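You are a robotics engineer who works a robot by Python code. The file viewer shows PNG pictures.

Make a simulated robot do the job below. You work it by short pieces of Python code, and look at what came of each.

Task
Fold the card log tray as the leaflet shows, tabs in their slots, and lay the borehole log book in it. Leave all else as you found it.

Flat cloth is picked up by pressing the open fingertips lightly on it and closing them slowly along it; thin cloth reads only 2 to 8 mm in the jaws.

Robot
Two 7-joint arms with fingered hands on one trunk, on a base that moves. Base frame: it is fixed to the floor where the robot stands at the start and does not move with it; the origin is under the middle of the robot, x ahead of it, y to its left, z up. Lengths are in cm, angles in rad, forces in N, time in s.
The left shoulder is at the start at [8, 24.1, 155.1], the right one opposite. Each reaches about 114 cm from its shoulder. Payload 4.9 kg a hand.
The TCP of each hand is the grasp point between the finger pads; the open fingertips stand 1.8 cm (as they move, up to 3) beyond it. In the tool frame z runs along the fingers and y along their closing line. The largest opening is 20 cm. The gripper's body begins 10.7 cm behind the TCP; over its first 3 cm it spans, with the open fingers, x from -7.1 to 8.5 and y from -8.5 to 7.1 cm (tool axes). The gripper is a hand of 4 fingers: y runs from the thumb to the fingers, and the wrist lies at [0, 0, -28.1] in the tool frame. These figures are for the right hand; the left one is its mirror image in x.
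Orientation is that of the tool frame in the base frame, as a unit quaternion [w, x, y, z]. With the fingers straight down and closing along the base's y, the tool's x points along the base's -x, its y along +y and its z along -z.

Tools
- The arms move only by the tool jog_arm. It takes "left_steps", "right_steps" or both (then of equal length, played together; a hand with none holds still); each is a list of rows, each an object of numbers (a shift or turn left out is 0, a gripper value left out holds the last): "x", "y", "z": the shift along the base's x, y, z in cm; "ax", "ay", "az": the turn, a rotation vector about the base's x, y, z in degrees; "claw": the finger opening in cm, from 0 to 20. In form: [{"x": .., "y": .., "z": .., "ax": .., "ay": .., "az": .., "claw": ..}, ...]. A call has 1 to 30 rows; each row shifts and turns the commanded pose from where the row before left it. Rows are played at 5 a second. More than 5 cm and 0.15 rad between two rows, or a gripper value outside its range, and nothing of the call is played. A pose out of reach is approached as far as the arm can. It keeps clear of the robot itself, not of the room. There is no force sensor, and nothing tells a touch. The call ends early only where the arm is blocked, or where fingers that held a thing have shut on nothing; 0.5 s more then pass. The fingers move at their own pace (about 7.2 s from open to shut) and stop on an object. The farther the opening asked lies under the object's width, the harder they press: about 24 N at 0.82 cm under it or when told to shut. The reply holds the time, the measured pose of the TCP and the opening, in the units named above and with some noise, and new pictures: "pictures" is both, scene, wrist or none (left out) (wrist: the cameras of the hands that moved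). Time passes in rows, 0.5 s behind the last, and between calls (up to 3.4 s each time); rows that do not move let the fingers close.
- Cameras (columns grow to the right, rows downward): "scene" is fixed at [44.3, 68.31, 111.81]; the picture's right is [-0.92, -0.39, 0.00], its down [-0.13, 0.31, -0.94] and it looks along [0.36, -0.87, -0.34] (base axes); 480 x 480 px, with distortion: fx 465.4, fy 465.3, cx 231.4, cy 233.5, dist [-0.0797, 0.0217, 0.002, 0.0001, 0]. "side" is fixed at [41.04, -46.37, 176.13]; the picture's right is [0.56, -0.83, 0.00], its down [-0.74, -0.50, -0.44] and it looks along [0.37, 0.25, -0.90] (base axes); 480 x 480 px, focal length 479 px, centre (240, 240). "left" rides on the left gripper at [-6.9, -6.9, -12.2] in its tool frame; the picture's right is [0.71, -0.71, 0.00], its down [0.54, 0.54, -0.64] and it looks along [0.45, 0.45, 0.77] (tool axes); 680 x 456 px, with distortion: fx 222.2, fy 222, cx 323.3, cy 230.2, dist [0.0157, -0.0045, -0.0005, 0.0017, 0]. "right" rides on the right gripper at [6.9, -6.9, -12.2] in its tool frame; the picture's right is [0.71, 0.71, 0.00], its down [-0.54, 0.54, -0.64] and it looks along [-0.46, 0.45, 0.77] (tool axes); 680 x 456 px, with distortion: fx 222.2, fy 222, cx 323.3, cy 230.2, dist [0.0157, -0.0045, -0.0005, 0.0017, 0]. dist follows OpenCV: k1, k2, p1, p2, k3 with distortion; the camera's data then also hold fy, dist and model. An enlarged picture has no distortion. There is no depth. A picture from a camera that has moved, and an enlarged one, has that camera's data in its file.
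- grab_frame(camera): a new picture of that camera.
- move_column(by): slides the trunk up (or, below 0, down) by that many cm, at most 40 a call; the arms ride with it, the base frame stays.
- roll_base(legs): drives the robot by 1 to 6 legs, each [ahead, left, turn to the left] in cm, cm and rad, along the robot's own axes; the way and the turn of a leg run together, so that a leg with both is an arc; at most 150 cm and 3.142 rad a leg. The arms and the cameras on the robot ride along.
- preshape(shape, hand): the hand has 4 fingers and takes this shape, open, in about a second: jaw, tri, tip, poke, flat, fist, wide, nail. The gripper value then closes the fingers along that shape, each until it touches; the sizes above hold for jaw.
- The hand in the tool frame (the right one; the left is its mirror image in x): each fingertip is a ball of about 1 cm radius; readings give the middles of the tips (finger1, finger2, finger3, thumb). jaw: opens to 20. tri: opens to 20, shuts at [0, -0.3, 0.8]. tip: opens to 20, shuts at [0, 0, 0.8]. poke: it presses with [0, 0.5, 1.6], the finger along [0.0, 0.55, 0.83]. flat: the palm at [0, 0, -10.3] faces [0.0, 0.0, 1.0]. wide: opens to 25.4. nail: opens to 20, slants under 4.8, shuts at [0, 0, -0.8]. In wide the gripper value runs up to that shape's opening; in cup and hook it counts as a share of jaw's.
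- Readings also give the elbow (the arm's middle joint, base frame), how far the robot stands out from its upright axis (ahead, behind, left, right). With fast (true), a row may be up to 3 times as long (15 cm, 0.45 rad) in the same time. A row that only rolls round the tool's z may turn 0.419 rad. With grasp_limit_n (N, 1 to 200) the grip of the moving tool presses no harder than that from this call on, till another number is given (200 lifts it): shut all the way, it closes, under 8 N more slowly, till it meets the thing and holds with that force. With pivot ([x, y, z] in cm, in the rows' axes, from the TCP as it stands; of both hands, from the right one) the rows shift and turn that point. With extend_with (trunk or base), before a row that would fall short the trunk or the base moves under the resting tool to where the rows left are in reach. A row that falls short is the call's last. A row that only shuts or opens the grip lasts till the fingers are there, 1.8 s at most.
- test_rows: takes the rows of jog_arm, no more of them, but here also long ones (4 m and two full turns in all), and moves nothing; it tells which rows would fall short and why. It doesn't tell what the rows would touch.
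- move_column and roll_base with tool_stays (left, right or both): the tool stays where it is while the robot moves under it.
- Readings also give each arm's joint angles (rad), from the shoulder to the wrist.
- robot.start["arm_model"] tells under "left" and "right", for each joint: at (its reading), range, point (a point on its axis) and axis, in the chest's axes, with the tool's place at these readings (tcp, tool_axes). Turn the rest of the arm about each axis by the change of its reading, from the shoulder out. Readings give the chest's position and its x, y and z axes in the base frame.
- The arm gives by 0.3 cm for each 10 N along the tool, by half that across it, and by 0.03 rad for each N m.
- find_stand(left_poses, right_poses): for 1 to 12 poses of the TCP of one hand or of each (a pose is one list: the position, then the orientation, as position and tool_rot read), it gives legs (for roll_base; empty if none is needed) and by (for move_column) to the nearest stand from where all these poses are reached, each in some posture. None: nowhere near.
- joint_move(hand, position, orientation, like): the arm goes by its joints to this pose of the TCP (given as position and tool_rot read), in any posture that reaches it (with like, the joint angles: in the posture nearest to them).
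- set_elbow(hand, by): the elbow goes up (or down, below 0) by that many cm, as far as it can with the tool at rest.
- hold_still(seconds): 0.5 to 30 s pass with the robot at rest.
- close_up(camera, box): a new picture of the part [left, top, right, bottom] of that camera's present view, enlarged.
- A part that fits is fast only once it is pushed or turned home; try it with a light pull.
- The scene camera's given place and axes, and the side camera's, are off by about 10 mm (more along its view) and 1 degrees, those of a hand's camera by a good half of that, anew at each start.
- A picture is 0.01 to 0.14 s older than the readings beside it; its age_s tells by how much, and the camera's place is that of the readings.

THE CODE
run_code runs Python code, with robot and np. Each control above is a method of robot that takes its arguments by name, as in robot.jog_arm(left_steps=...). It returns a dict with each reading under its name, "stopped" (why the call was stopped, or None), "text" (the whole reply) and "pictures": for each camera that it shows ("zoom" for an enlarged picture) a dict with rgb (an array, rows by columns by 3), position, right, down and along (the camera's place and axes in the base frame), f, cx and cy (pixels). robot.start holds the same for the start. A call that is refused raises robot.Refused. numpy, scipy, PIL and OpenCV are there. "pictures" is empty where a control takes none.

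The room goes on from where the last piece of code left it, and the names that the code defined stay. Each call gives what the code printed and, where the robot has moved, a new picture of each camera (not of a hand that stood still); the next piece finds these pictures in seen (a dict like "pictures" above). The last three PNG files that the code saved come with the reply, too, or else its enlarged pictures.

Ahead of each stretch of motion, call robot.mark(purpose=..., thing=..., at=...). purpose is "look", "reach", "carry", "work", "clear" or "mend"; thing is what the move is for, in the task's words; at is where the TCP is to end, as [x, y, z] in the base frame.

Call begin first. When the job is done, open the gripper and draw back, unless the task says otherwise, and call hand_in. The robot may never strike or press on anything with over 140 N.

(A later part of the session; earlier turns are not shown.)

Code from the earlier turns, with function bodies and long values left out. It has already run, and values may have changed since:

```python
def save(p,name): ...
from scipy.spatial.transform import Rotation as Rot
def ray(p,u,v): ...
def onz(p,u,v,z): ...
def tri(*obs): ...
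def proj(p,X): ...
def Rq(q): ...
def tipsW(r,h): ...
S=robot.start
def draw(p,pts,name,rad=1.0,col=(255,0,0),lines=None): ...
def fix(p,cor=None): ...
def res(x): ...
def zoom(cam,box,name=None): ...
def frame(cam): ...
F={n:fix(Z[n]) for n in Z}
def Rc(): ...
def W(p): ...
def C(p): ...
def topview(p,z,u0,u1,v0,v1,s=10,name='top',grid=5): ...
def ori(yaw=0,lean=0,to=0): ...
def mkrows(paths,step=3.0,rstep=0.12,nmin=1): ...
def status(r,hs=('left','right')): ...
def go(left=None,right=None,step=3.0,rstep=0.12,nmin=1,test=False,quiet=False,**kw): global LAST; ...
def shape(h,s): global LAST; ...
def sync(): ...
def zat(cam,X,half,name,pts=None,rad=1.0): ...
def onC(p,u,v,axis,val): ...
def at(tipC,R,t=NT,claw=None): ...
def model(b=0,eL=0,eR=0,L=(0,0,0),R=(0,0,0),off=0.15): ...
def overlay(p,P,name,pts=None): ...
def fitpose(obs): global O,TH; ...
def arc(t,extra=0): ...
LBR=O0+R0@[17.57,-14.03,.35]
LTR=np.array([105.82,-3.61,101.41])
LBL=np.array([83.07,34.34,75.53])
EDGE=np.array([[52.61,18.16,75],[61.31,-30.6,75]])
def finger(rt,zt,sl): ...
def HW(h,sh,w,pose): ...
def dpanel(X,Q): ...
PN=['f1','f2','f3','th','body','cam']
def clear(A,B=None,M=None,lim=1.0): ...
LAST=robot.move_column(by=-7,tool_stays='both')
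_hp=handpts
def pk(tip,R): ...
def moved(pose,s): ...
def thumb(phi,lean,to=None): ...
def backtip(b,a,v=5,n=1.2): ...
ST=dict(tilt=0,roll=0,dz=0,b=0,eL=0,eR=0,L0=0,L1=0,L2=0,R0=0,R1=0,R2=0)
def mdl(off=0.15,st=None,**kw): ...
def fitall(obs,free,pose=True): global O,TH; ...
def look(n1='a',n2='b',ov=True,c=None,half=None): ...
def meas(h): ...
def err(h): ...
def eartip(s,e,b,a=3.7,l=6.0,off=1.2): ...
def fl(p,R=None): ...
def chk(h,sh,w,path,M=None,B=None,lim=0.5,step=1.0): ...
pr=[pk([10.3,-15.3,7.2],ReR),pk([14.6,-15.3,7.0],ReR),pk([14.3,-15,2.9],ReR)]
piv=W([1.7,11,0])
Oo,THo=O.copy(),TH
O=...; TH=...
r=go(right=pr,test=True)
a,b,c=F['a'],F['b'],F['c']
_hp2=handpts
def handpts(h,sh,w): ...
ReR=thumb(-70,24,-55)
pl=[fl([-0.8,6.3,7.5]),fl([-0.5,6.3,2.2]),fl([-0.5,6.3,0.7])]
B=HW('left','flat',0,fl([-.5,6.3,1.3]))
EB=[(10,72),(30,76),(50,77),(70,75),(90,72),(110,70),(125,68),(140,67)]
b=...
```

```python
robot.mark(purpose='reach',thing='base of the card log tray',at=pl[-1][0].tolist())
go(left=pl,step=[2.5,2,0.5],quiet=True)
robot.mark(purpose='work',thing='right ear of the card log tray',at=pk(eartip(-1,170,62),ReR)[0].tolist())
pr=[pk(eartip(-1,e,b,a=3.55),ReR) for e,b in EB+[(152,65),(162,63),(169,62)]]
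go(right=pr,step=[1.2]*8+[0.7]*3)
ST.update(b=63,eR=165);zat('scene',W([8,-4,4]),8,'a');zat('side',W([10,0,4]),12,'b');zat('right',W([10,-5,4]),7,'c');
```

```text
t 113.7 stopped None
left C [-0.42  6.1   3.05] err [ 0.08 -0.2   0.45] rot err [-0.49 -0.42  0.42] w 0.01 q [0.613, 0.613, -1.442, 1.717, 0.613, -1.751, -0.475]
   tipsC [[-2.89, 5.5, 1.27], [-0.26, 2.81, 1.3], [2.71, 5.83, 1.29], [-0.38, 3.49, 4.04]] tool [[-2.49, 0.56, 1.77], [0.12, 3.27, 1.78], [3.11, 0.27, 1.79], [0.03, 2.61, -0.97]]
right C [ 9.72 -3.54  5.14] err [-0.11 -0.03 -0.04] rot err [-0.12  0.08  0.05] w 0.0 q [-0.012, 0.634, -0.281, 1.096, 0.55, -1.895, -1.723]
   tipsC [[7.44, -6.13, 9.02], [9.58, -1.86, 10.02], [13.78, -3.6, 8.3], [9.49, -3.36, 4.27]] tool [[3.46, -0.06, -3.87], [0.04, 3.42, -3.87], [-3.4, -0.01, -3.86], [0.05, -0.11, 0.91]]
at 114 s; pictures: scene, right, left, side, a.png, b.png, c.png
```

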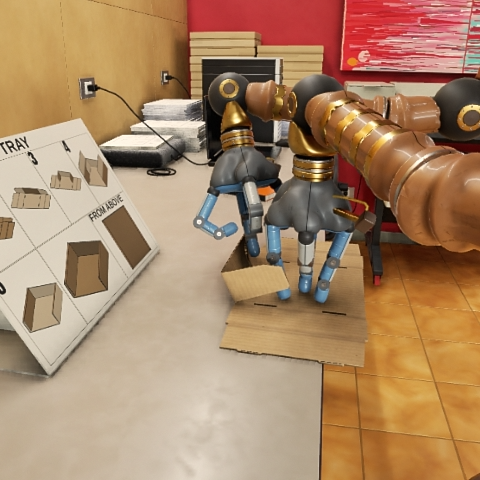

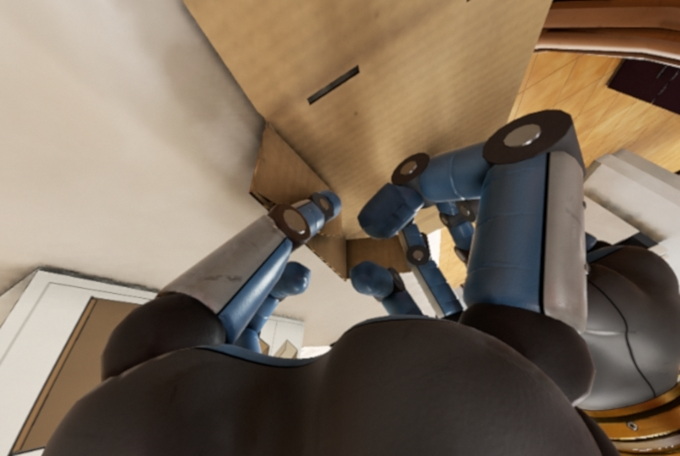

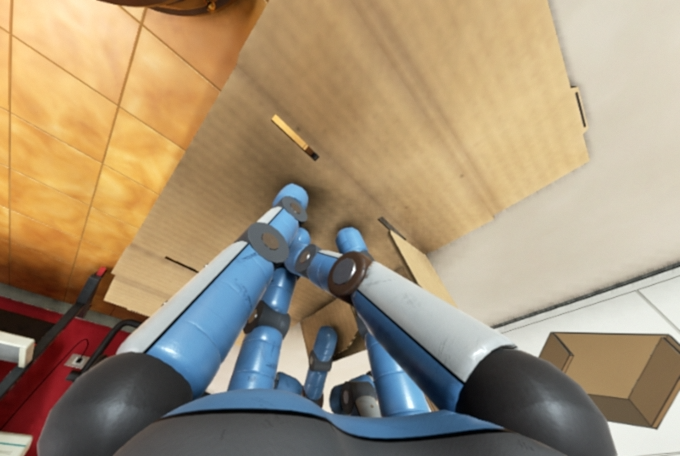

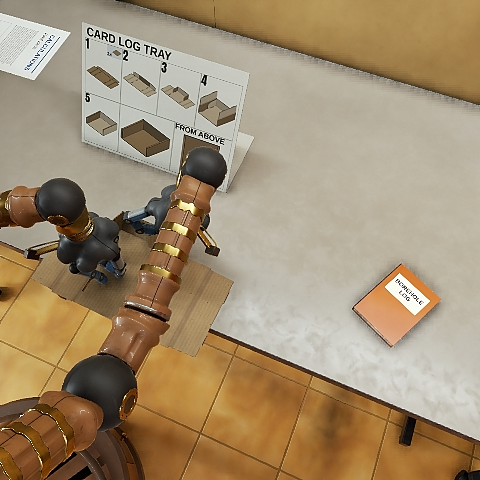

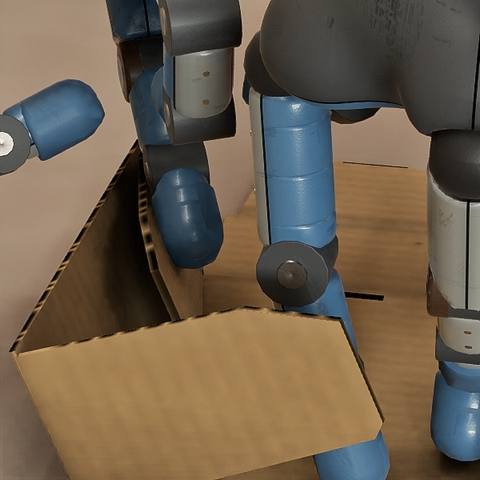

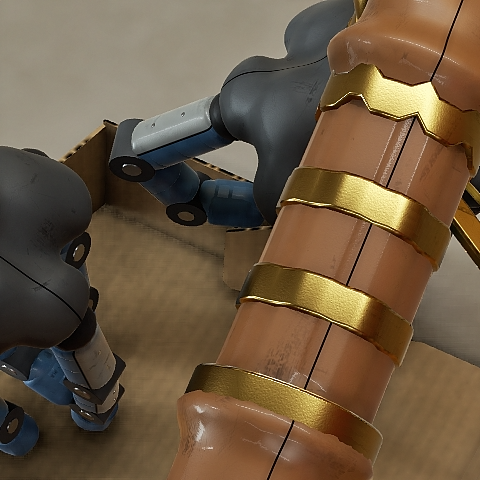

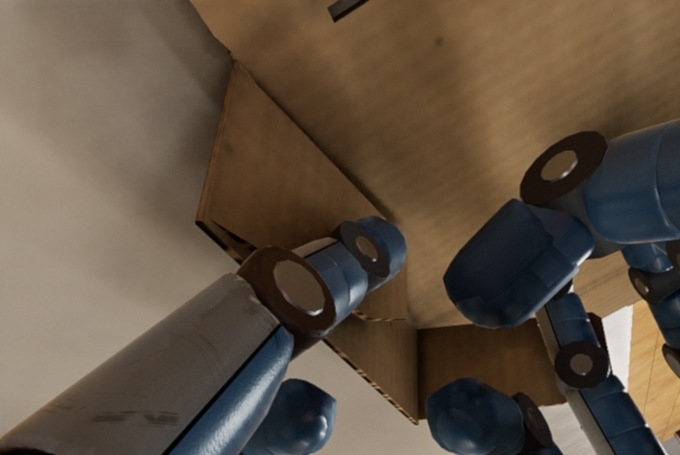

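```python
a,b,c=F['a'],F['b'],F['c']
fitall([(b,227,232,'eR',3,-.15),(b,223,281,'eR',4,-.15),(a,159,268,'eR',2,-.15),(a,138,140,'back',1,-.15),(b,106,121,'back',2,-.15),(a,10,351,'back',2,-.15),(a,338,321,'eL',3,-.15)],['b','eL','eR'],pose=False)
e1=float(np.clip(169+(168-ST['eR']),169,177))
pr=[pk(eartip(-1,e,b,a=3.55),ReR) for e,b in[(e1,62),(150,65),(125,66),(100,66),(72,66)]]
go(right=pr,step=[0.3,1.3,1.4,1.4,1.6],quiet=True);ST.update(eR=88);zat('scene',W([6,-8,4]),9,'a');zat('side',W([6,-4,4]),14,'b');zat('right',W([6,-9,4]),9,'c');
```

```text
pose [60.14 -2.2  75.03] 8.87 {'b': 66.78, 'eL': 88.69, 'eR': 170.29} [  6.3   0.9   7.8  -1.3 -14.2 -51.4   2.   -1.   -1.4  -0.5   0.5   3.    5.1   2. ]
desk edge [[-4.302562443259503, 21.27605210004154], [-3.2279453703875056, -28.242356579425255]]
at 116 s; pictures: scene, right, side, a.png, b.png, c.png
```

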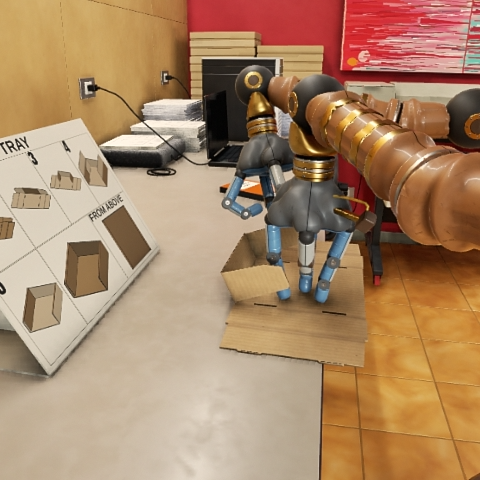

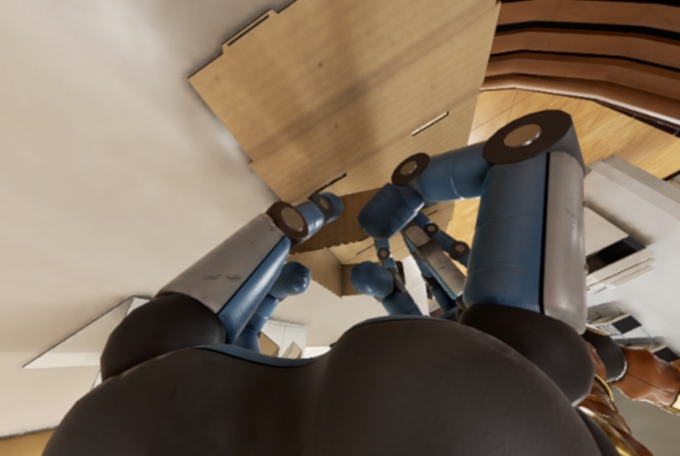

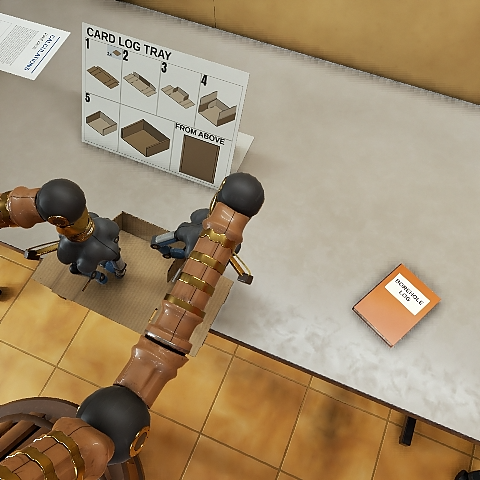

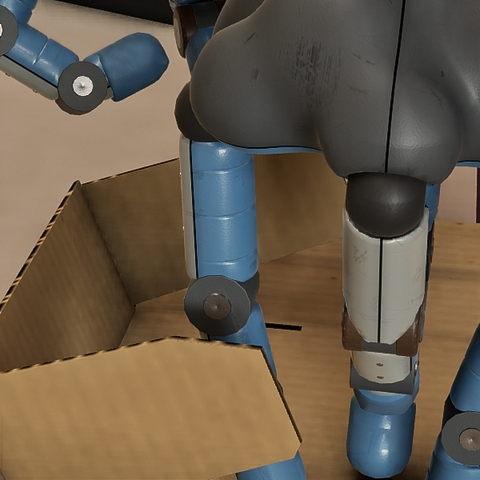

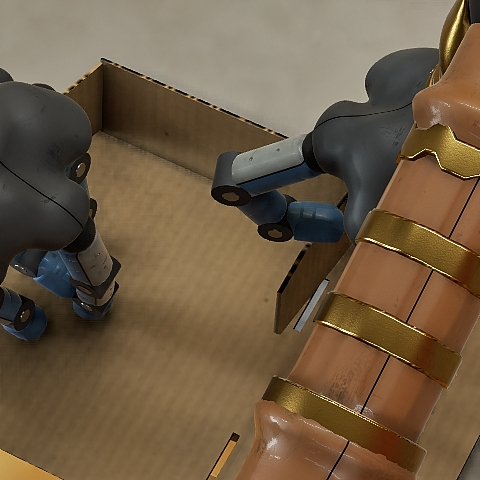

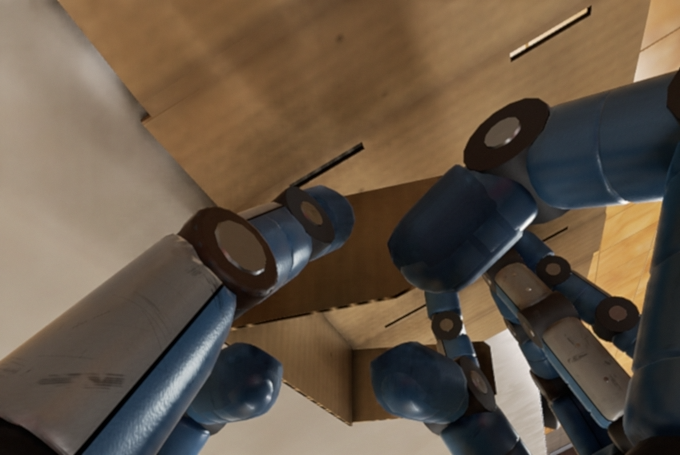

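```python
a,b,c=F['a'],F['b'],F['c']
fitall([(b,276,293,'eR',3),(b,274,329,'eR',4),(b,326,280,'slot-11',(1,2)),(b,297,331,'slot-11',(0,3)),(b,236,434,'slot-1-1',(0,3)),(a,302,328,'slot-11',(0,3)),(c,364,146,'slot-11',(0,3)),(c,590,8,'slot-1-1',(1,2)),(a,76,180,'back',1,-.15),(b,103,59,'back',2,-.15),(a,261,349,'eL',3,-.15)],['b','eL','eR'])
FF=np.array([-1.55,1.95,1.9])   # middle between the two front tips
RF0=ori(-225,2,0)
def ff(p,lean): return at(p,ori(-225,lean,180),FF)
pl=[fl([-0.5,6.0,3.5]),ff([5,4,7.6],0),ff([9.2,4,7.2],-2),ff([9.2,4,4.2],-2),ff([8.3,4,1.6],-2),ff([8.25,4,0.6],0)]
chk('left','flat',0,pl[:-1],mdl(0),lim=0.3)
for lean,u,b in[(0,8.25,66),(10,8.1,80),(16,7.95,88),(19,7.9,90)]:
    print(lean,clear(HW('left','flat',0,ff([u,4,1.3],lean)),None,mdl(0,b=b)))
def sidetip(s,th,ph,a,u,off=1.2,f1=0.5):
    r=np.radians;D=lambda x:np.array([np.cos(r(x)),np.sin(r(x))])
    p=np.array([9.35,.15])+5.75*D(th)+.73*D(th+ph*f1)+a*D(th+ph)+off*D(th+ph-90)
    return np.array([u,s*p[0],p[1]])
def pin(s,tip,lam,w,fwd=0):
    "inner finger (finger2) tip at 'tip'; wrist leans outward by lam, azimuth turned to the front by fwd"
    return at(tip,ori(0 if s<0 else -180,lam,s*(90+fwd)),[0,w/2+1,.8],w)
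A_=[(-4,0,4.6,-7.6,60,1.5,20),(10,0,4.6,-7.6,60,1.5,20),(25,0,4.5,-7.0,58,1.5,17),(45,0,4.4,-5,54,1.5,12),(65,0,4.4,-3,50,1.5,6),(80,0,4.4,-1.5,47,1.5,2),(90,8,4.4,-1,45,1.5,0)]
B_=[(90,25,4.4,-1,43,2.5,0),(90,45,4.4,-1,40,3.7,0),(90,70,4.4,-1,35,5.0,0),(90,90,4.4,-1,29,5.4,0)]
C_=[(90,105,4.35,-1,21,5.0,0),(90,120,4.3,-1,13,4.45,0),(90,135,4.1,-1,6,3.75,0),(90,150,3.9,-1,1,2.9,0),(90,165,3.7,-1,-2,2.0,0),(90,180,3.5,-1,-3,1.2,0)]
def wp(s,q): return pin(s,sidetip(s,*q[:4]),*q[4:])
BL_=HW('left','flat',0,ff([7.9,4,1.3],18))
for q in A_+B_+C_:
    print(q[:2],sidetip(-1,*q[:4]),clear(HW('right','tip',q[5],wp(-1,q)),BL_,mdl(0,b=90,eR=90,R0=q[0],R1=q[1]/2,R2=q[1]/2),0.8))
go(left=pl+[ff([7.9,4,0.4],18)],test=True)
go(right=[(W([-3,-24,7]),ori(0,30,-90),None),pin(-1,[-8,-24,-1.5],60,1.5,20)]+[wp(-1,q) for q in A_+B_+C_],test=True);
```

```text
pose [60.12 -2.19 75.03] 8.77 {'b': 66.06, 'eL': 88.52, 'eR': 90.97} [ 0.7 -1.3 -1.3  2.4  0.5 -0.2 -0.2  0.2  1.1  0.6  0.9  1.3 -2.5 -2.5 -0.8  1.4  0.4  2.7 -0.6 -0.8 -0.  -0. ]
desk edge [[-4.320753171005969, 21.255723975504246], [-3.1598181808078594, -28.260736216522147]]
   [11.74  4.28  8.01] back:f3 0.28
   [11.74  4.28  7.01] back:f3 0.16
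   [11.14  4.28  4.28] back:f3 0.15
   [10.84  4.28  3.41] back:f3 0.04
0 desk:f1 0.25, desk:f2 0.25, desk:f3 0.25, back:f2 0.81, back:f3 -0.12, back:th 0.63, eL:f1 0.45
10 desk:f1 0.23, desk:f2 0.27, back:f2 0.82, back:f3 0.28, back:th 0.42, eL:f1 0.68
16 desk:f1 0.21, desk:f2 0.29, back:f2 0.83, back:f3 0.46, back:th 0.36, eL:f1 0.74
19 desk:f1 0.20, desk:f2 0.30, back:f2 0.85, back:f3 0.39, back:th 0.49, eL:f1 0.76
(-4, 0) [ -7.6  -20.32  -1.82] desk:f1 -7.57, desk:f2 -2.87, desk:th -5.93, desk:body -2.73, desk:cam -5.90
(10, 0) [ -7.6  -20.47   0.89] desk:f1 -4.86, desk:f2 -0.16, desk:th -3.22, desk:body -0.01, desk:cam -3.19, R2:f2 -0.42
(25, 0) [ -7.   -19.81   3.7 ] desk:f1 -1.28, desk:th -0.24, desk:cam 0.37, R2:f2 -0.18
(45, 0) [ -5.   -17.89   6.99] R2:f2 0.00
(65, 0) [ -3.   -15.04   9.5 ] R2:f2 0.00
(80, 0) [ -1.5  -12.42  10.66] R2:f2 0.00
(90, 8) [-1.   -9.88 11.15] R2:f2 0.00
(90, 25) [-1.   -8.42 11.11] R2:f2 0.00
(90, 45) [-1.   -6.81 10.53] R2:f2 0.00
(90, 70) [-1.   -5.21  9.13] R0:th 0.39, R1:th 0.57, R2:f2 0.00
(90, 90) [-1.   -4.43  7.62] R0:th 0.36, R2:f2 0.00
(90, 105) [-1.   -4.26  6.38] R0:th 0.24, R2:f2 -0.00
(90, 120) [-1.   -4.39  5.15] R0:th 0.13, R1:th 0.65, R2:f2 -0.00
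(90, 135) [-1.   -4.93  4.13] R0:th 0.10, R1:th 0.39, R2:f2 -0.00
(90, 150) [-1.   -5.66  3.31] other:body 0.58, R0:th 0.00, R1:th 0.10, R2:f2 0.00
(90, 165) [-1.   -6.51  2.73] other:body 0.23, back:f3 0.71, R0:th -0.09, R1:th 0.04, R2:f2 -0.00, R2:th 0.74
(90, 180) [-1.   -7.42  2.4 ] other:body 0.42, back:f3 0.51, eR:f3 0.60, R0:f2 0.73, R0:f3 0.47, R0:th -0.03, R1:f2 0.52, R1:f3 0.70, R1:th 0.26, R2:f2 -0.00, R2:f3 0.71, R2:th 0.70
16 every row is in reach
left fingertips at the last pose, as now bent (base frame): [[67.3, 4.7, 75.7], [67.8, 0.9, 75.7], [71.8, 1.5, 76.9], [67.2, 1.4, 78.5]]
35 every row is in reach
right fingertips at the last pose, as now bent (base frame): [[57.0, -11.6, 82.0], [59.9, -7.7, 81.9], [63.8, -10.5, 82.1], [60.5, -11.3, 77.4]]
at 116 s; pictures: scene, side
```

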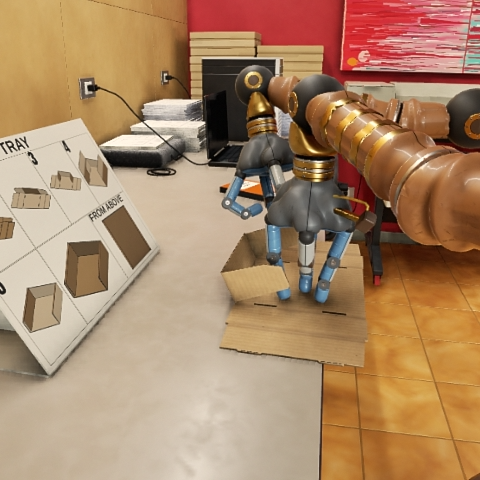

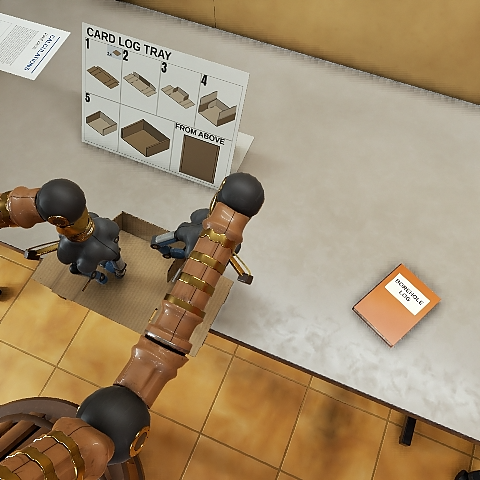

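```python
EN=np.array([EDGE[0,1]-EDGE[1,1],EDGE[1,0]-EDGE[0,0],0]);EN/=np.linalg.norm(EN)
def clear(A,B=None,M=None,lim=1.0):
    X,r,idx=A;out=[]
    def add(nm,d,per=False):
        for i in(range(6) if per else [int(idx[np.argmin(d)])]):
            m=d[idx==i].min()
            if m<lim: out.append(f'{nm}:{PN[i]} {m:.2f}')
    add('leaf',dpanel(X,np.array([LBR,LBL,LBL+LTR-LBR,LTR]))+.15-r)
    f=-(X-EDGE[0])@EN;hh=X[:,2]-O[2];add('desk',np.where((f>0)|(hh>0),np.hypot(np.maximum(f,0),np.maximum(hh,0)),np.maximum(f,hh))-r,True)
    if B is not None: add('other',(np.linalg.norm(X[:,None]-B[0][None],axis=2)-B[1][None]).min(1)-r)
    if M is not None:
        for k,Q in M.items():
            if k[0]!='s': add(k,dpanel(C(X),Q.copy())-r,True)
    return ', '.join(out)
st0=pin(-1,[-7.8,-24,-1.8],60,1.5,20)
robot.mark(purpose='reach',thing='right side wall of the card log tray',at=st0[0].tolist())
go(right=[(W([1,-24,8]),ori(5,25,-85),None)],left=[pl[0]],step=3,quiet=True)
shape('right','tip')
pr=[(W([-2,-27,9]),ori(0,30,-95),1.5),(W([-4,-28,8.5]),ori(0,36,-100),None),(W([-5,-28,7.5]),ori(0,42,-103),None),(W([-6,-27.5,6]),ori(0,48,-106),None),(W([-7,-27,4]),ori(0,54,-110),None)]
go(left=pl[1:],right=pr,step=[1.2,0.7,0.5,0.45,0.4])
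look(ov=False);zat('side',W([-6,-30,8]),16,'c');
```

```text
right tip 19.07 [[14.14, 0.03, -0.93], [-0.02, 10.56, 0.9], [-13.91, 0.05, -0.76], [0.05, -10.87, 0.91]] None
t 127.9 stopped None
left C [10.42  3.93  3.21] err [-0.31 -0.35  0.71] rot err [-0.92  0.72 -0.03] w 0.01 q [0.403, 0.873, -1.405, 1.346, 0.874, -1.539, -1.314]
   tipsC [[8.24, 5.27, 1.45], [7.98, 1.54, 1.34], [12.36, 1.41, 1.27], [8.51, 2.06, 4.33]] tool [[-2.49, 0.56, 1.77], [-0.03, 3.38, 1.94], [3.15, 0.37, 1.96], [-0.02, 2.7, -1.07]]
right C [ -7.07 -26.96   3.91] err [-0.07  0.04 -0.09] rot err [-0.14  0.15  0.02] w 1.5 q [0.817, 0.168, -0.3, 1.536, 0.993, -1.899, -2.009]
   tipsC [[-20.93, -25.84, 0.53], [-7.01, -25.21, 4.8], [6.41, -29.84, 8.67], [-6.54, -27.44, 2.1]] tool [[14.28, -0.04, -0.97], [-0.07, 1.78, 0.82], [-14.52, 0.01, -1.29], [-0.07, -1.75, 0.85]]
at 128 s; pictures: scene, right, left, side, a.png, b.png, c.png
```

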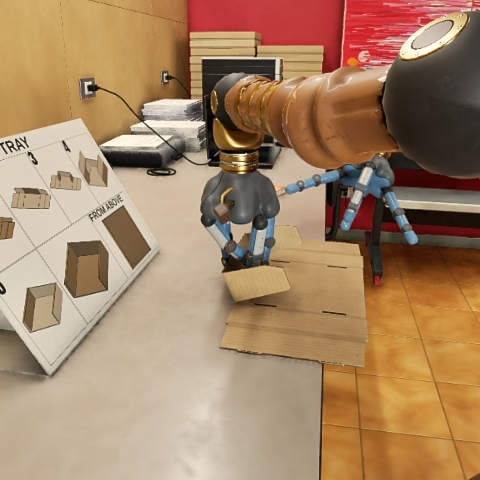

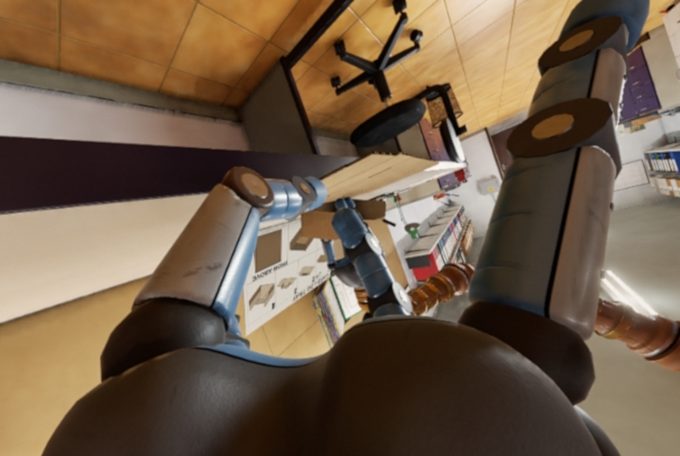

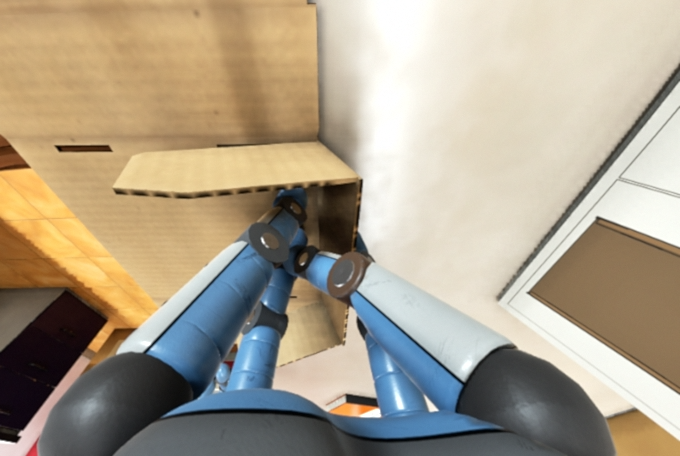

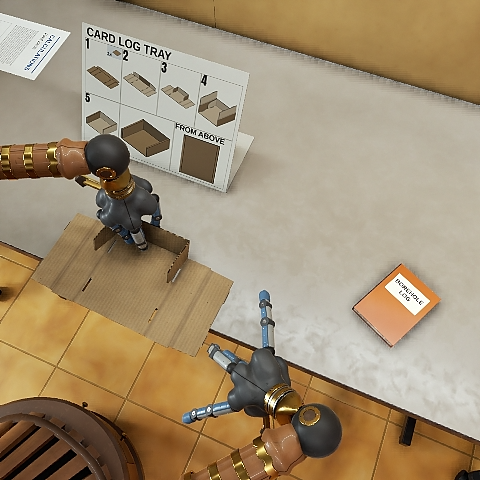

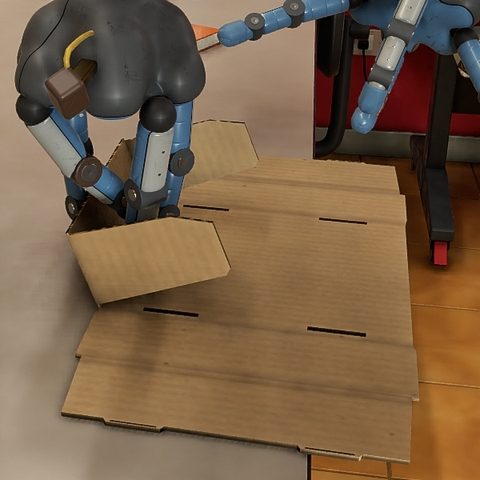

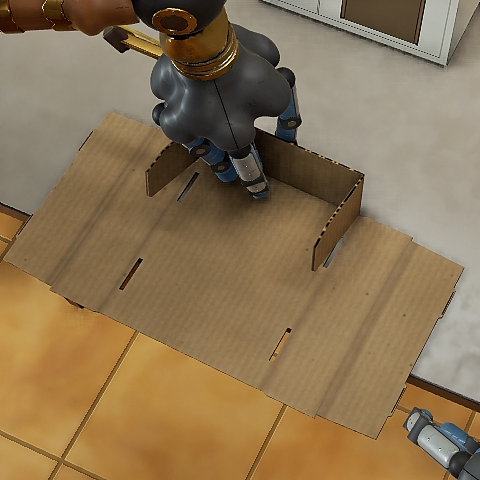

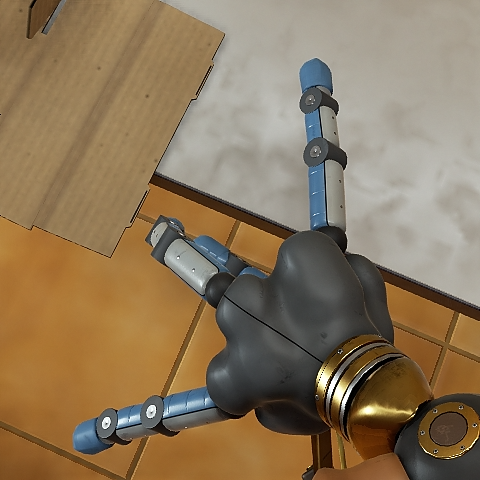

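```python
robot.mark(purpose='reach',thing='right side wall of the card log tray',at=st0[0].tolist())
pl=[ff([8.1,4.1,0.5],8),ff([7.95,4.1,0.4],15),ff([7.85,4.1,0.35],20)]
pr=[pin(-1,[-7.4,-24.8,2],58,1.5,20),pin(-1,[-7.8,-24.3,-0.5],60,1.5,20),st0]
chk('right','tip',1.5,pr,mdl(0),lim=0.8)
go(left=pl,right=pr,step=1,rstep=0.05)
ST['b']=87
X=HW('right','tip',1.5,meas('right'))[0][[24+7,24+15,24+23,72+7,72+15,72+23]]
zat('scene',X[1],6,'a',X);zat('right',X[1],6,'c',X);z=zat('scene',W([6,0,4]),10,'b');overlay(z,mdl(),'b')
```

```text
t 130.2 stopped None
left C [9.29 4.16 3.72] err [-0.23 -0.22  0.74] rot err [-0.34  0.53  0.11] w 19.54 q [0.553, 0.815, -1.613, 1.646, 0.49, -1.478, -1.087]
   tipsC [[7.58, 5.74, 1.53], [7.72, 1.92, 1.49], [11.96, 1.56, 2.66], [7.21, 2.29, 4.16]] tool [[-2.78, 0.52, 1.49], [0.0, 3.15, 1.59], [3.36, 0.32, 1.9], [0.03, 2.61, -1.1]]
right C [ -7.71 -25.72  -2.86] err [ 0.04 -0.09 -0.04] rot err [-0.39 -0.03  0.25] w 1.5 q [0.812, 0.166, -0.283, 1.312, 1.04, -1.812, -2.189]
   tipsC [[-21.44, -24.32, -6.65], [-7.7, -24.06, -1.81], [5.58, -29.0, 2.12], [-7.11, -26.02, -4.69]] tool [[14.28, -0.04, -0.97], [-0.07, 1.78, 0.82], [-14.52, 0.01, -1.29], [-0.07, -1.75, 0.85]]
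at 130 s; pictures: scene, right, left, side, a.png, c.png, b.png
```

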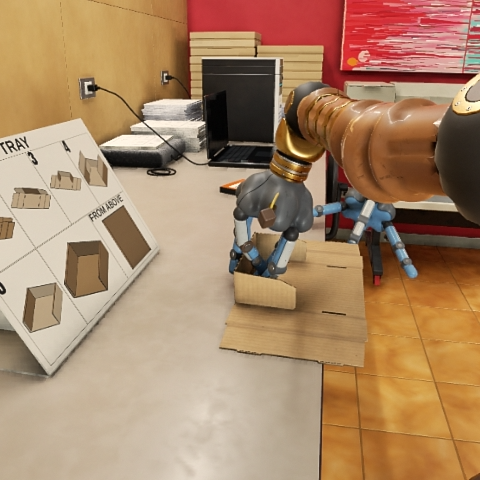

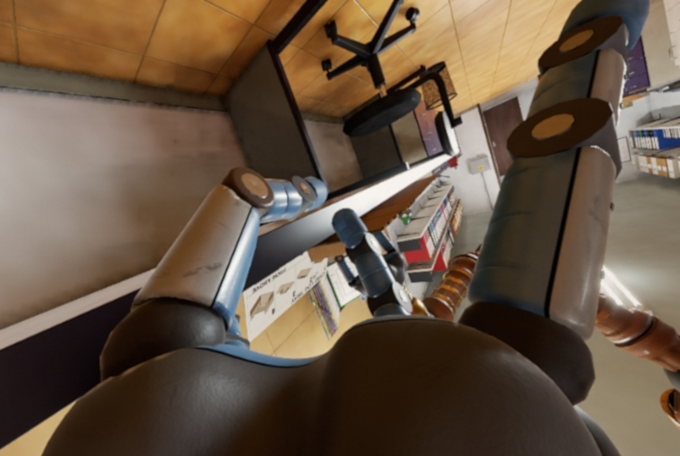

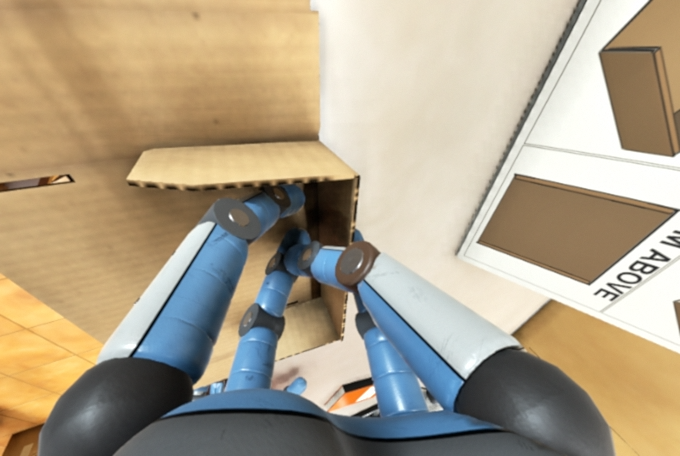

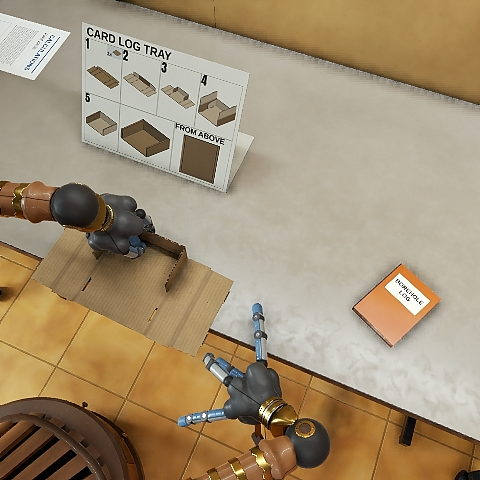

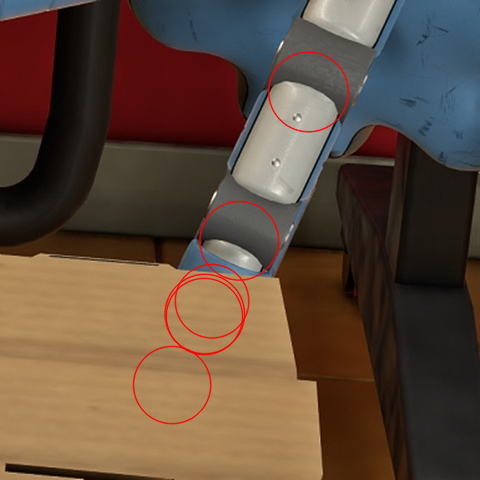

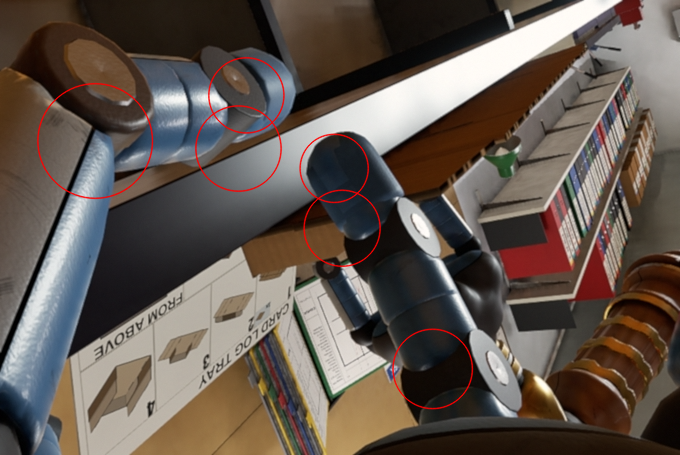

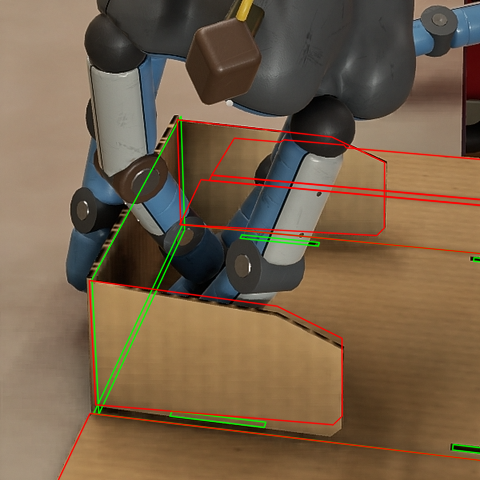

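```python
def ontool(h,p,u,v,x):
    P,R=meas(h);o,d=ray(p,u,v);o=(o-P)@R;d=d@R;return o+d*(x-o[0])/d[0]
c=F['c']
for nm,u,v,x in[('f2 tip',343,167,0),('f2 DIP',418,226,1.0),('f2 PIP',497,365,1.2),('th tip',255,88,0),('th DIP',234,80,1.0),('th PIP',102,73,1.2)]: print(nm,ontool('right',c,u,v,x))
# the open jaw at the start, for comparison
p=F['right0'];P,R=np.array(S['right_position']),Rq(S['right_tool_rot'])
for nm,u,v,x in[('th DIP',170,80,1.0),('th PIP',152,133,1.2)]:
    o,d=ray(p,u,v);o=(o-P)@R;d=d@R;print(nm,o+d*(x-o[0])/d[0])
```

```text
f2 tip [0.   2.21 1.25]
f2 DIP [ 1.    4.09 -0.66]
f2 PIP [ 1.2   6.09 -4.37]
th tip [ 0.   -1.46  1.5 ]
th DIP [ 1.   -2.92 -1.06]
th PIP [ 1.2  -5.64 -4.41]
th DIP [  1.   -10.53  -1.84]
th PIP [ 1.2  -9.14 -5.76]
at 130 s; pictures: none, as the robot has not moved
```

```python
_hp3=handpts
def handpts(h,sh,w):
    if sh!='tip': return _hp3(h,sh,w)
    sx=1 if h=='right' else -1;dirs=[(sx,0),(0,1),(-sx,0),(0,-1)];j=finger(w/2+1,.82,max(0,38-1.0*w-0.045*w*w));sp=finger(14.5,-1.2,-43);P=[]
    for i,(f,d) in enumerate(zip([sp,j,sp,j],dirs)):
        for k,rr in enumerate((1.25,1.1,1.05)):
            for s in np.linspace(0,1,8):
                q=f[k]*(1-s)+f[k+1]*s;P.append([q[0]*d[0],q[0]*d[1],q[1],rr,i])
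    Q=_hp(h,'jaw',0);return np.r_[np.array(P),Q[Q[:,4]>3]]
def pout(s,tip,lam,w,fwd=0): return at(tip,ori(0 if s<0 else -180,lam,s*(90+fwd)),[0,-w/2-1,.8],w)
def wo(s,q): return pout(s,sidetip(s,*q[:4]),*q[4:])
A_=[(-2,0,4.0,-6.2,52,3.2,14),(10,0,4.0,-6.2,52,3.2,14),(25,0,4.0,-5.5,52,3.2,12),(45,0,4.1,-3.8,53,3.2,8),(62,0,4.2,-2.4,54,3.2,4),(76,0,4.3,-1.4,55,3.2,1),(88,0,4.4,-1,55,3.2,0)]
BL_=HW('left','flat',0,meas('left'))
for q in A_: print(q[:2],sidetip(-1,*q[:4]),clear(HW('right','tip',q[5],wo(-1,q)),BL_,mdl(0,b=88,eR=90,R0=max(0,q[0]),R1=q[1]/2,R2=q[1]/2),0.8))
pre=[pout(-1,[-6.6,-25.6,-1.9],54,3.2,16)]
chk('right','tip',3.2,pre+[wo(-1,A_[0])],mdl(0),lim=0.35)
r=go(right=pre+[wo(-1,q) for q in A_],test=True)
if 'every row' in r['text']:
    go(right=pre+[wo(-1,A_[0])],step=[0.7,1.3],quiet=True)
    robot.mark(purpose='work',thing='right side wall of the card log tray',at=wo(-1,A_[-1])[0].tolist())
    go(right=[wo(-1,q) for q in A_[1:4]],step=0.8)
    ST.update(R0=43,R1=2,R2=2);look()
```

```text
(-2, 0) [ -6.2  -19.78  -1.42] R2:th 0.23
(10, 0) [ -6.2  -19.88   0.79] R2:th 0.01
(25, 0) [ -5.5  -19.36   3.49] R2:th 0.00
(45, 0) [ -3.8  -17.68   6.78] R2:th -0.00
(62, 0) [ -2.4  -15.42   9.02] R2:th -0.01
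(76, 0) [ -1.4  -13.12  10.32] R2:th -0.01
(88, 0) [ -1.   -10.93  10.98] R2:th -0.02
   [ -7.41 -25.12  -1.12] R2:f2 0.30
   [ -6.59 -18.73   1.07] R2:th 0.23
12 every row is in reach
right fingertips at the last pose, as now bent (base frame): [[46.7, -15.4, 89.1], [60.4, -10.8, 89.5], [75.3, -11.2, 89.4], [60.8, -12.7, 86.7]]
t 136.0 stopped None
left C [9.53 4.2  4.18] err [ 0.   -0.18  1.2 ] rot err [0.27 0.48 0.21] w 19.54 q [0.548, 0.82, -1.607, 1.648, 0.494, -1.491, -1.087]
   tipsC [[7.66, 6.08, 1.54], [7.87, 1.77, 1.54], [12.2, 1.71, 3.16], [7.42, 2.24, 4.49]] tool [[-3.19, 0.55, 1.87], [-0.01, 3.46, 1.92], [3.31, 0.24, 1.84], [0.05, 2.72, -1.01]]
right C [ -4.1  -16.79   9.38] err [-0.07 -0.07  0.06] rot err [-0.03 -0.17 -0.14] w 3.26 q [0.698, 0.209, -0.431, 1.632, 1.056, -1.927, -1.667]
   tipsC [[-18.47, -16.86, 8.42], [-4.13, -14.58, 10.86], [10.15, -18.64, 11.82], [-3.91, -17.7, 6.81]] tool [[14.36, 0.0, -1.12], [-0.01, 2.52, 0.86], [-14.52, 0.01, -1.29], [0.05, -2.6, 0.85]]
at 136 s; pictures: scene, right, left, side, a.png, b.png
```

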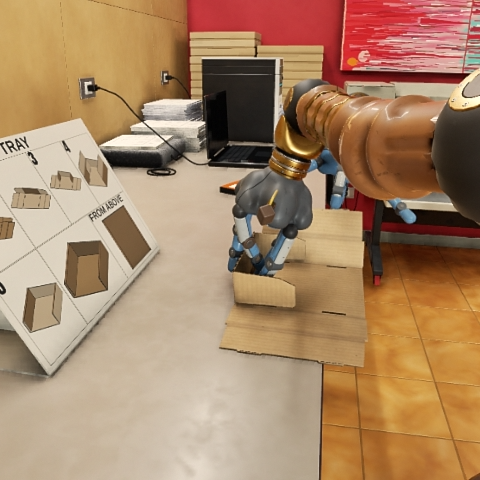

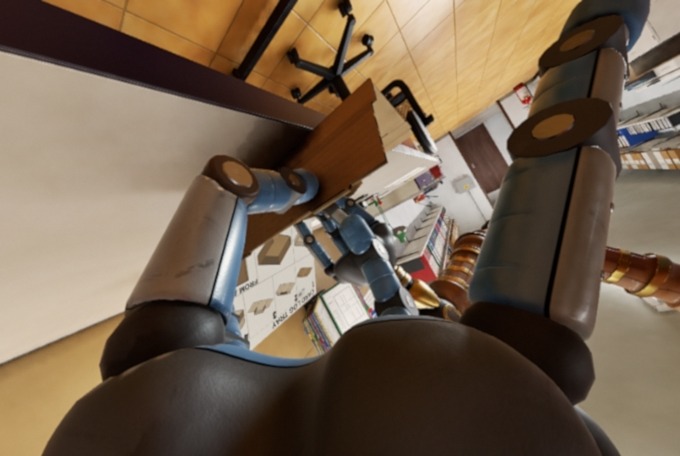

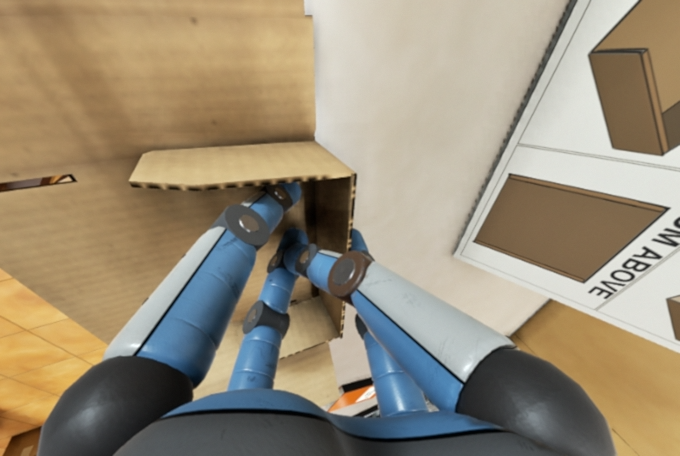

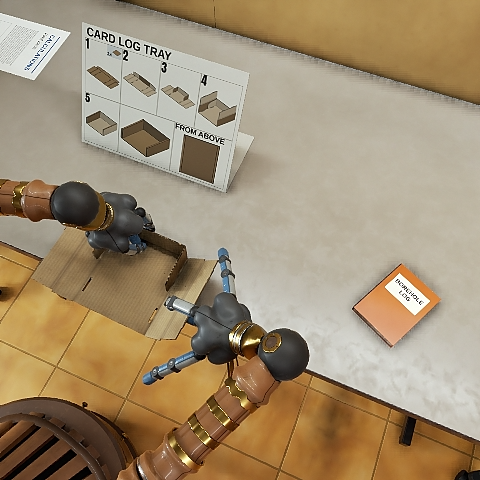

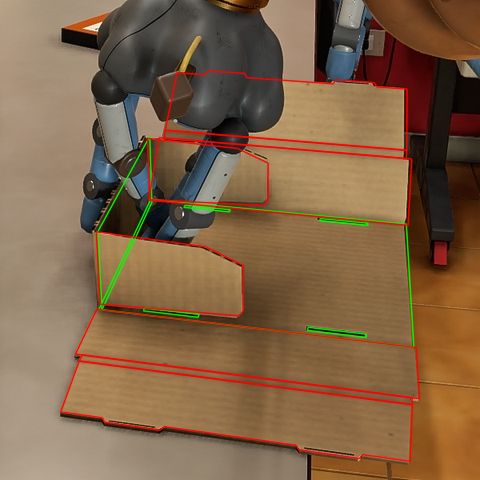

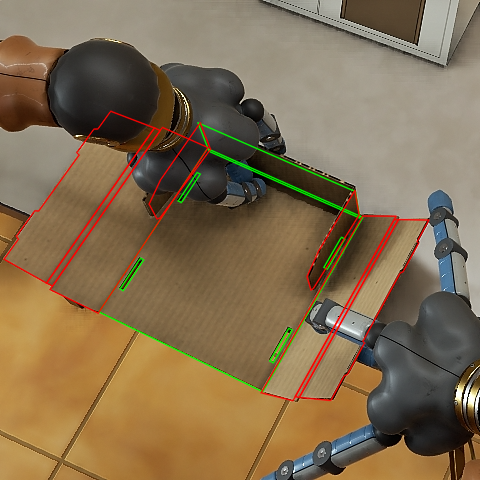

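```python
B1=[(90,12,4.4,-1,54,2.2,0),(90,26,4.4,-1,54,1.3,0),(90,38,4.3,-1,54,0.6,0)]
H_=[(90,42,4.4,-1,47,0.6,0)]
B_=[(90,55,4.4,-1,39,2.6,0),(90,70,4.4,-1,33,4.6,0),(90,90,4.4,-1,28,5.4,0)]
C_=[(90,105,4.35,-1,21,4.9,0),(90,120,4.3,-1,13,4.35,0),(90,135,4.1,-1,6,3.65,0),(90,150,3.9,-1,1,2.9,0),(90,165,3.7,-1,-1,2.0,0),(90,180,3.5,-1,-2,1.2,0)]
hl=ff([7.8,4.1,0.45],22);BL_=HW('left','flat',0,ff([7.8,4,1.5],22))
for f,Q in((wo,B1),(wp,H_+B_+C_)):
  for q in Q: print(q[:2],clear(HW('right','tip',q[5],f(-1,q)),BL_,mdl(0,b=89,eR=90,R0=q[0],R1=q[1]/2,R2=q[1]/2),0.8))
pr=[wo(-1,q) for q in A_[4:]+B1]+[wp(-1,q) for q in H_+B_+C_]
go(right=pr,left=[hl]+[None]*(len(pr)-1),test=True);
```

```text
(90, 12) R2:th -0.02
(90, 26) R2:th -0.02
(90, 38) R2:f2 0.75, R2:th -0.02
(90, 42) R2:f2 -0.02, R2:th 0.03
(90, 55) R0:th 0.08, R1:th -0.32, R2:f2 -0.02, R2:th -0.32
(90, 70) R0:th 0.18, R1:th 0.23, R2:f2 -0.02
(90, 90) R0:th 0.41, R2:f2 -0.02
(90, 105) R0:th 0.14, R2:f2 -0.02
(90, 120) R0:th 0.03, R2:f2 -0.01
(90, 135) R0:th -0.01, R2:f2 -0.01
(90, 150) other:body 0.04, back:f3 0.78, R0:th 0.00, R2:f2 -0.01
(90, 165) other:body -0.14, back:f3 0.46, eR:f3 0.66, R0:f3 0.65, R0:th -0.04, R1:f3 0.70, R2:f2 -0.01, R2:f3 0.70
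(90, 180) other:body 0.07, back:f3 0.27, eR:f3 0.36, R0:f2 0.73, R0:f3 0.30, R0:th 0.07, R1:f3 0.55, R2:f2 -0.00, R2:f3 0.56, R2:th 0.80
22 every row is in reach
left fingertips at the last pose, as now bent (base frame): [[66.7, 5.2, 75.5], [67.7, 0.9, 75.6], [71.7, 1.4, 77.3], [66.9, 1.3, 78.4]]
right fingertips at the last pose, as now bent (base frame): [[46.4, -13.5, 79.3], [60.1, -8.8, 77.3], [74.9, -9.0, 79.5], [60.9, -13.9, 77.5]]
at 136 s; pictures: scene, side
```

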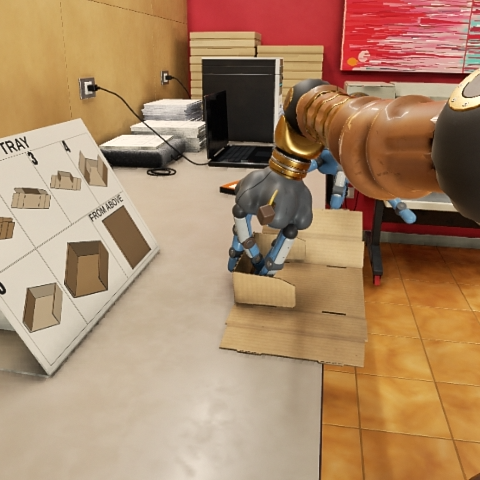

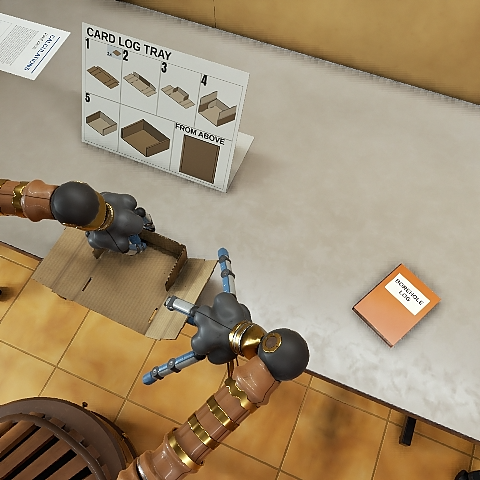

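```python
pr=[wo(-1,q) for q in A_[4:]+B1[:2]]
robot.mark(purpose='work',thing='right side wall of the card log tray',at=pr[-1][0].tolist())
go(right=pr,left=[hl]+[None]*(len(pr)-1),step=[0.9,0.9,0.7,0.5,0.4])
ST.update(R0=90,R1=13,R2=13,b=88);look(ov=False,c=[2,-6,5],half=14);z=zoom('right',[150,100,490,328],'c');overlay(z,mdl(),'c')
```

```text
t 140.1 stopped None
left C [9.22 4.35 4.17] err [-0.16 -0.03  1.03] rot err [0.8  0.77 0.36] w 19.54 q [0.553, 0.817, -1.628, 1.665, 0.452, -1.501, -1.066]
   tipsC [[7.4, 6.15, 1.57], [7.74, 1.95, 1.6], [11.77, 1.97, 3.09], [7.03, 2.46, 4.43]] tool [[-3.12, 0.61, 1.79], [0.09, 3.35, 1.82], [3.11, 0.3, 1.9], [-0.05, 2.7, -1.06]]
right C [-0.99 -8.02 13.09] err [ 0.01 -0.    0.19] rot err [-0.13 -0.47 -0.01] w 2.29 q [0.536, 0.288, -0.476, 1.625, 1.127, -1.892, -1.431]
   tipsC [[-14.14, -8.19, 13.06], [-1.04, -7.56, 13.7], [11.96, -8.09, 13.35], [-0.95, -8.48, 12.11]] tool [[13.15, -0.04, -0.19], [0.05, 0.76, 0.01], [-12.95, 0.08, -0.15], [-0.03, -1.07, 0.2]]
at 141 s; pictures: scene, right, left, side, a.png, b.png, c.png
```

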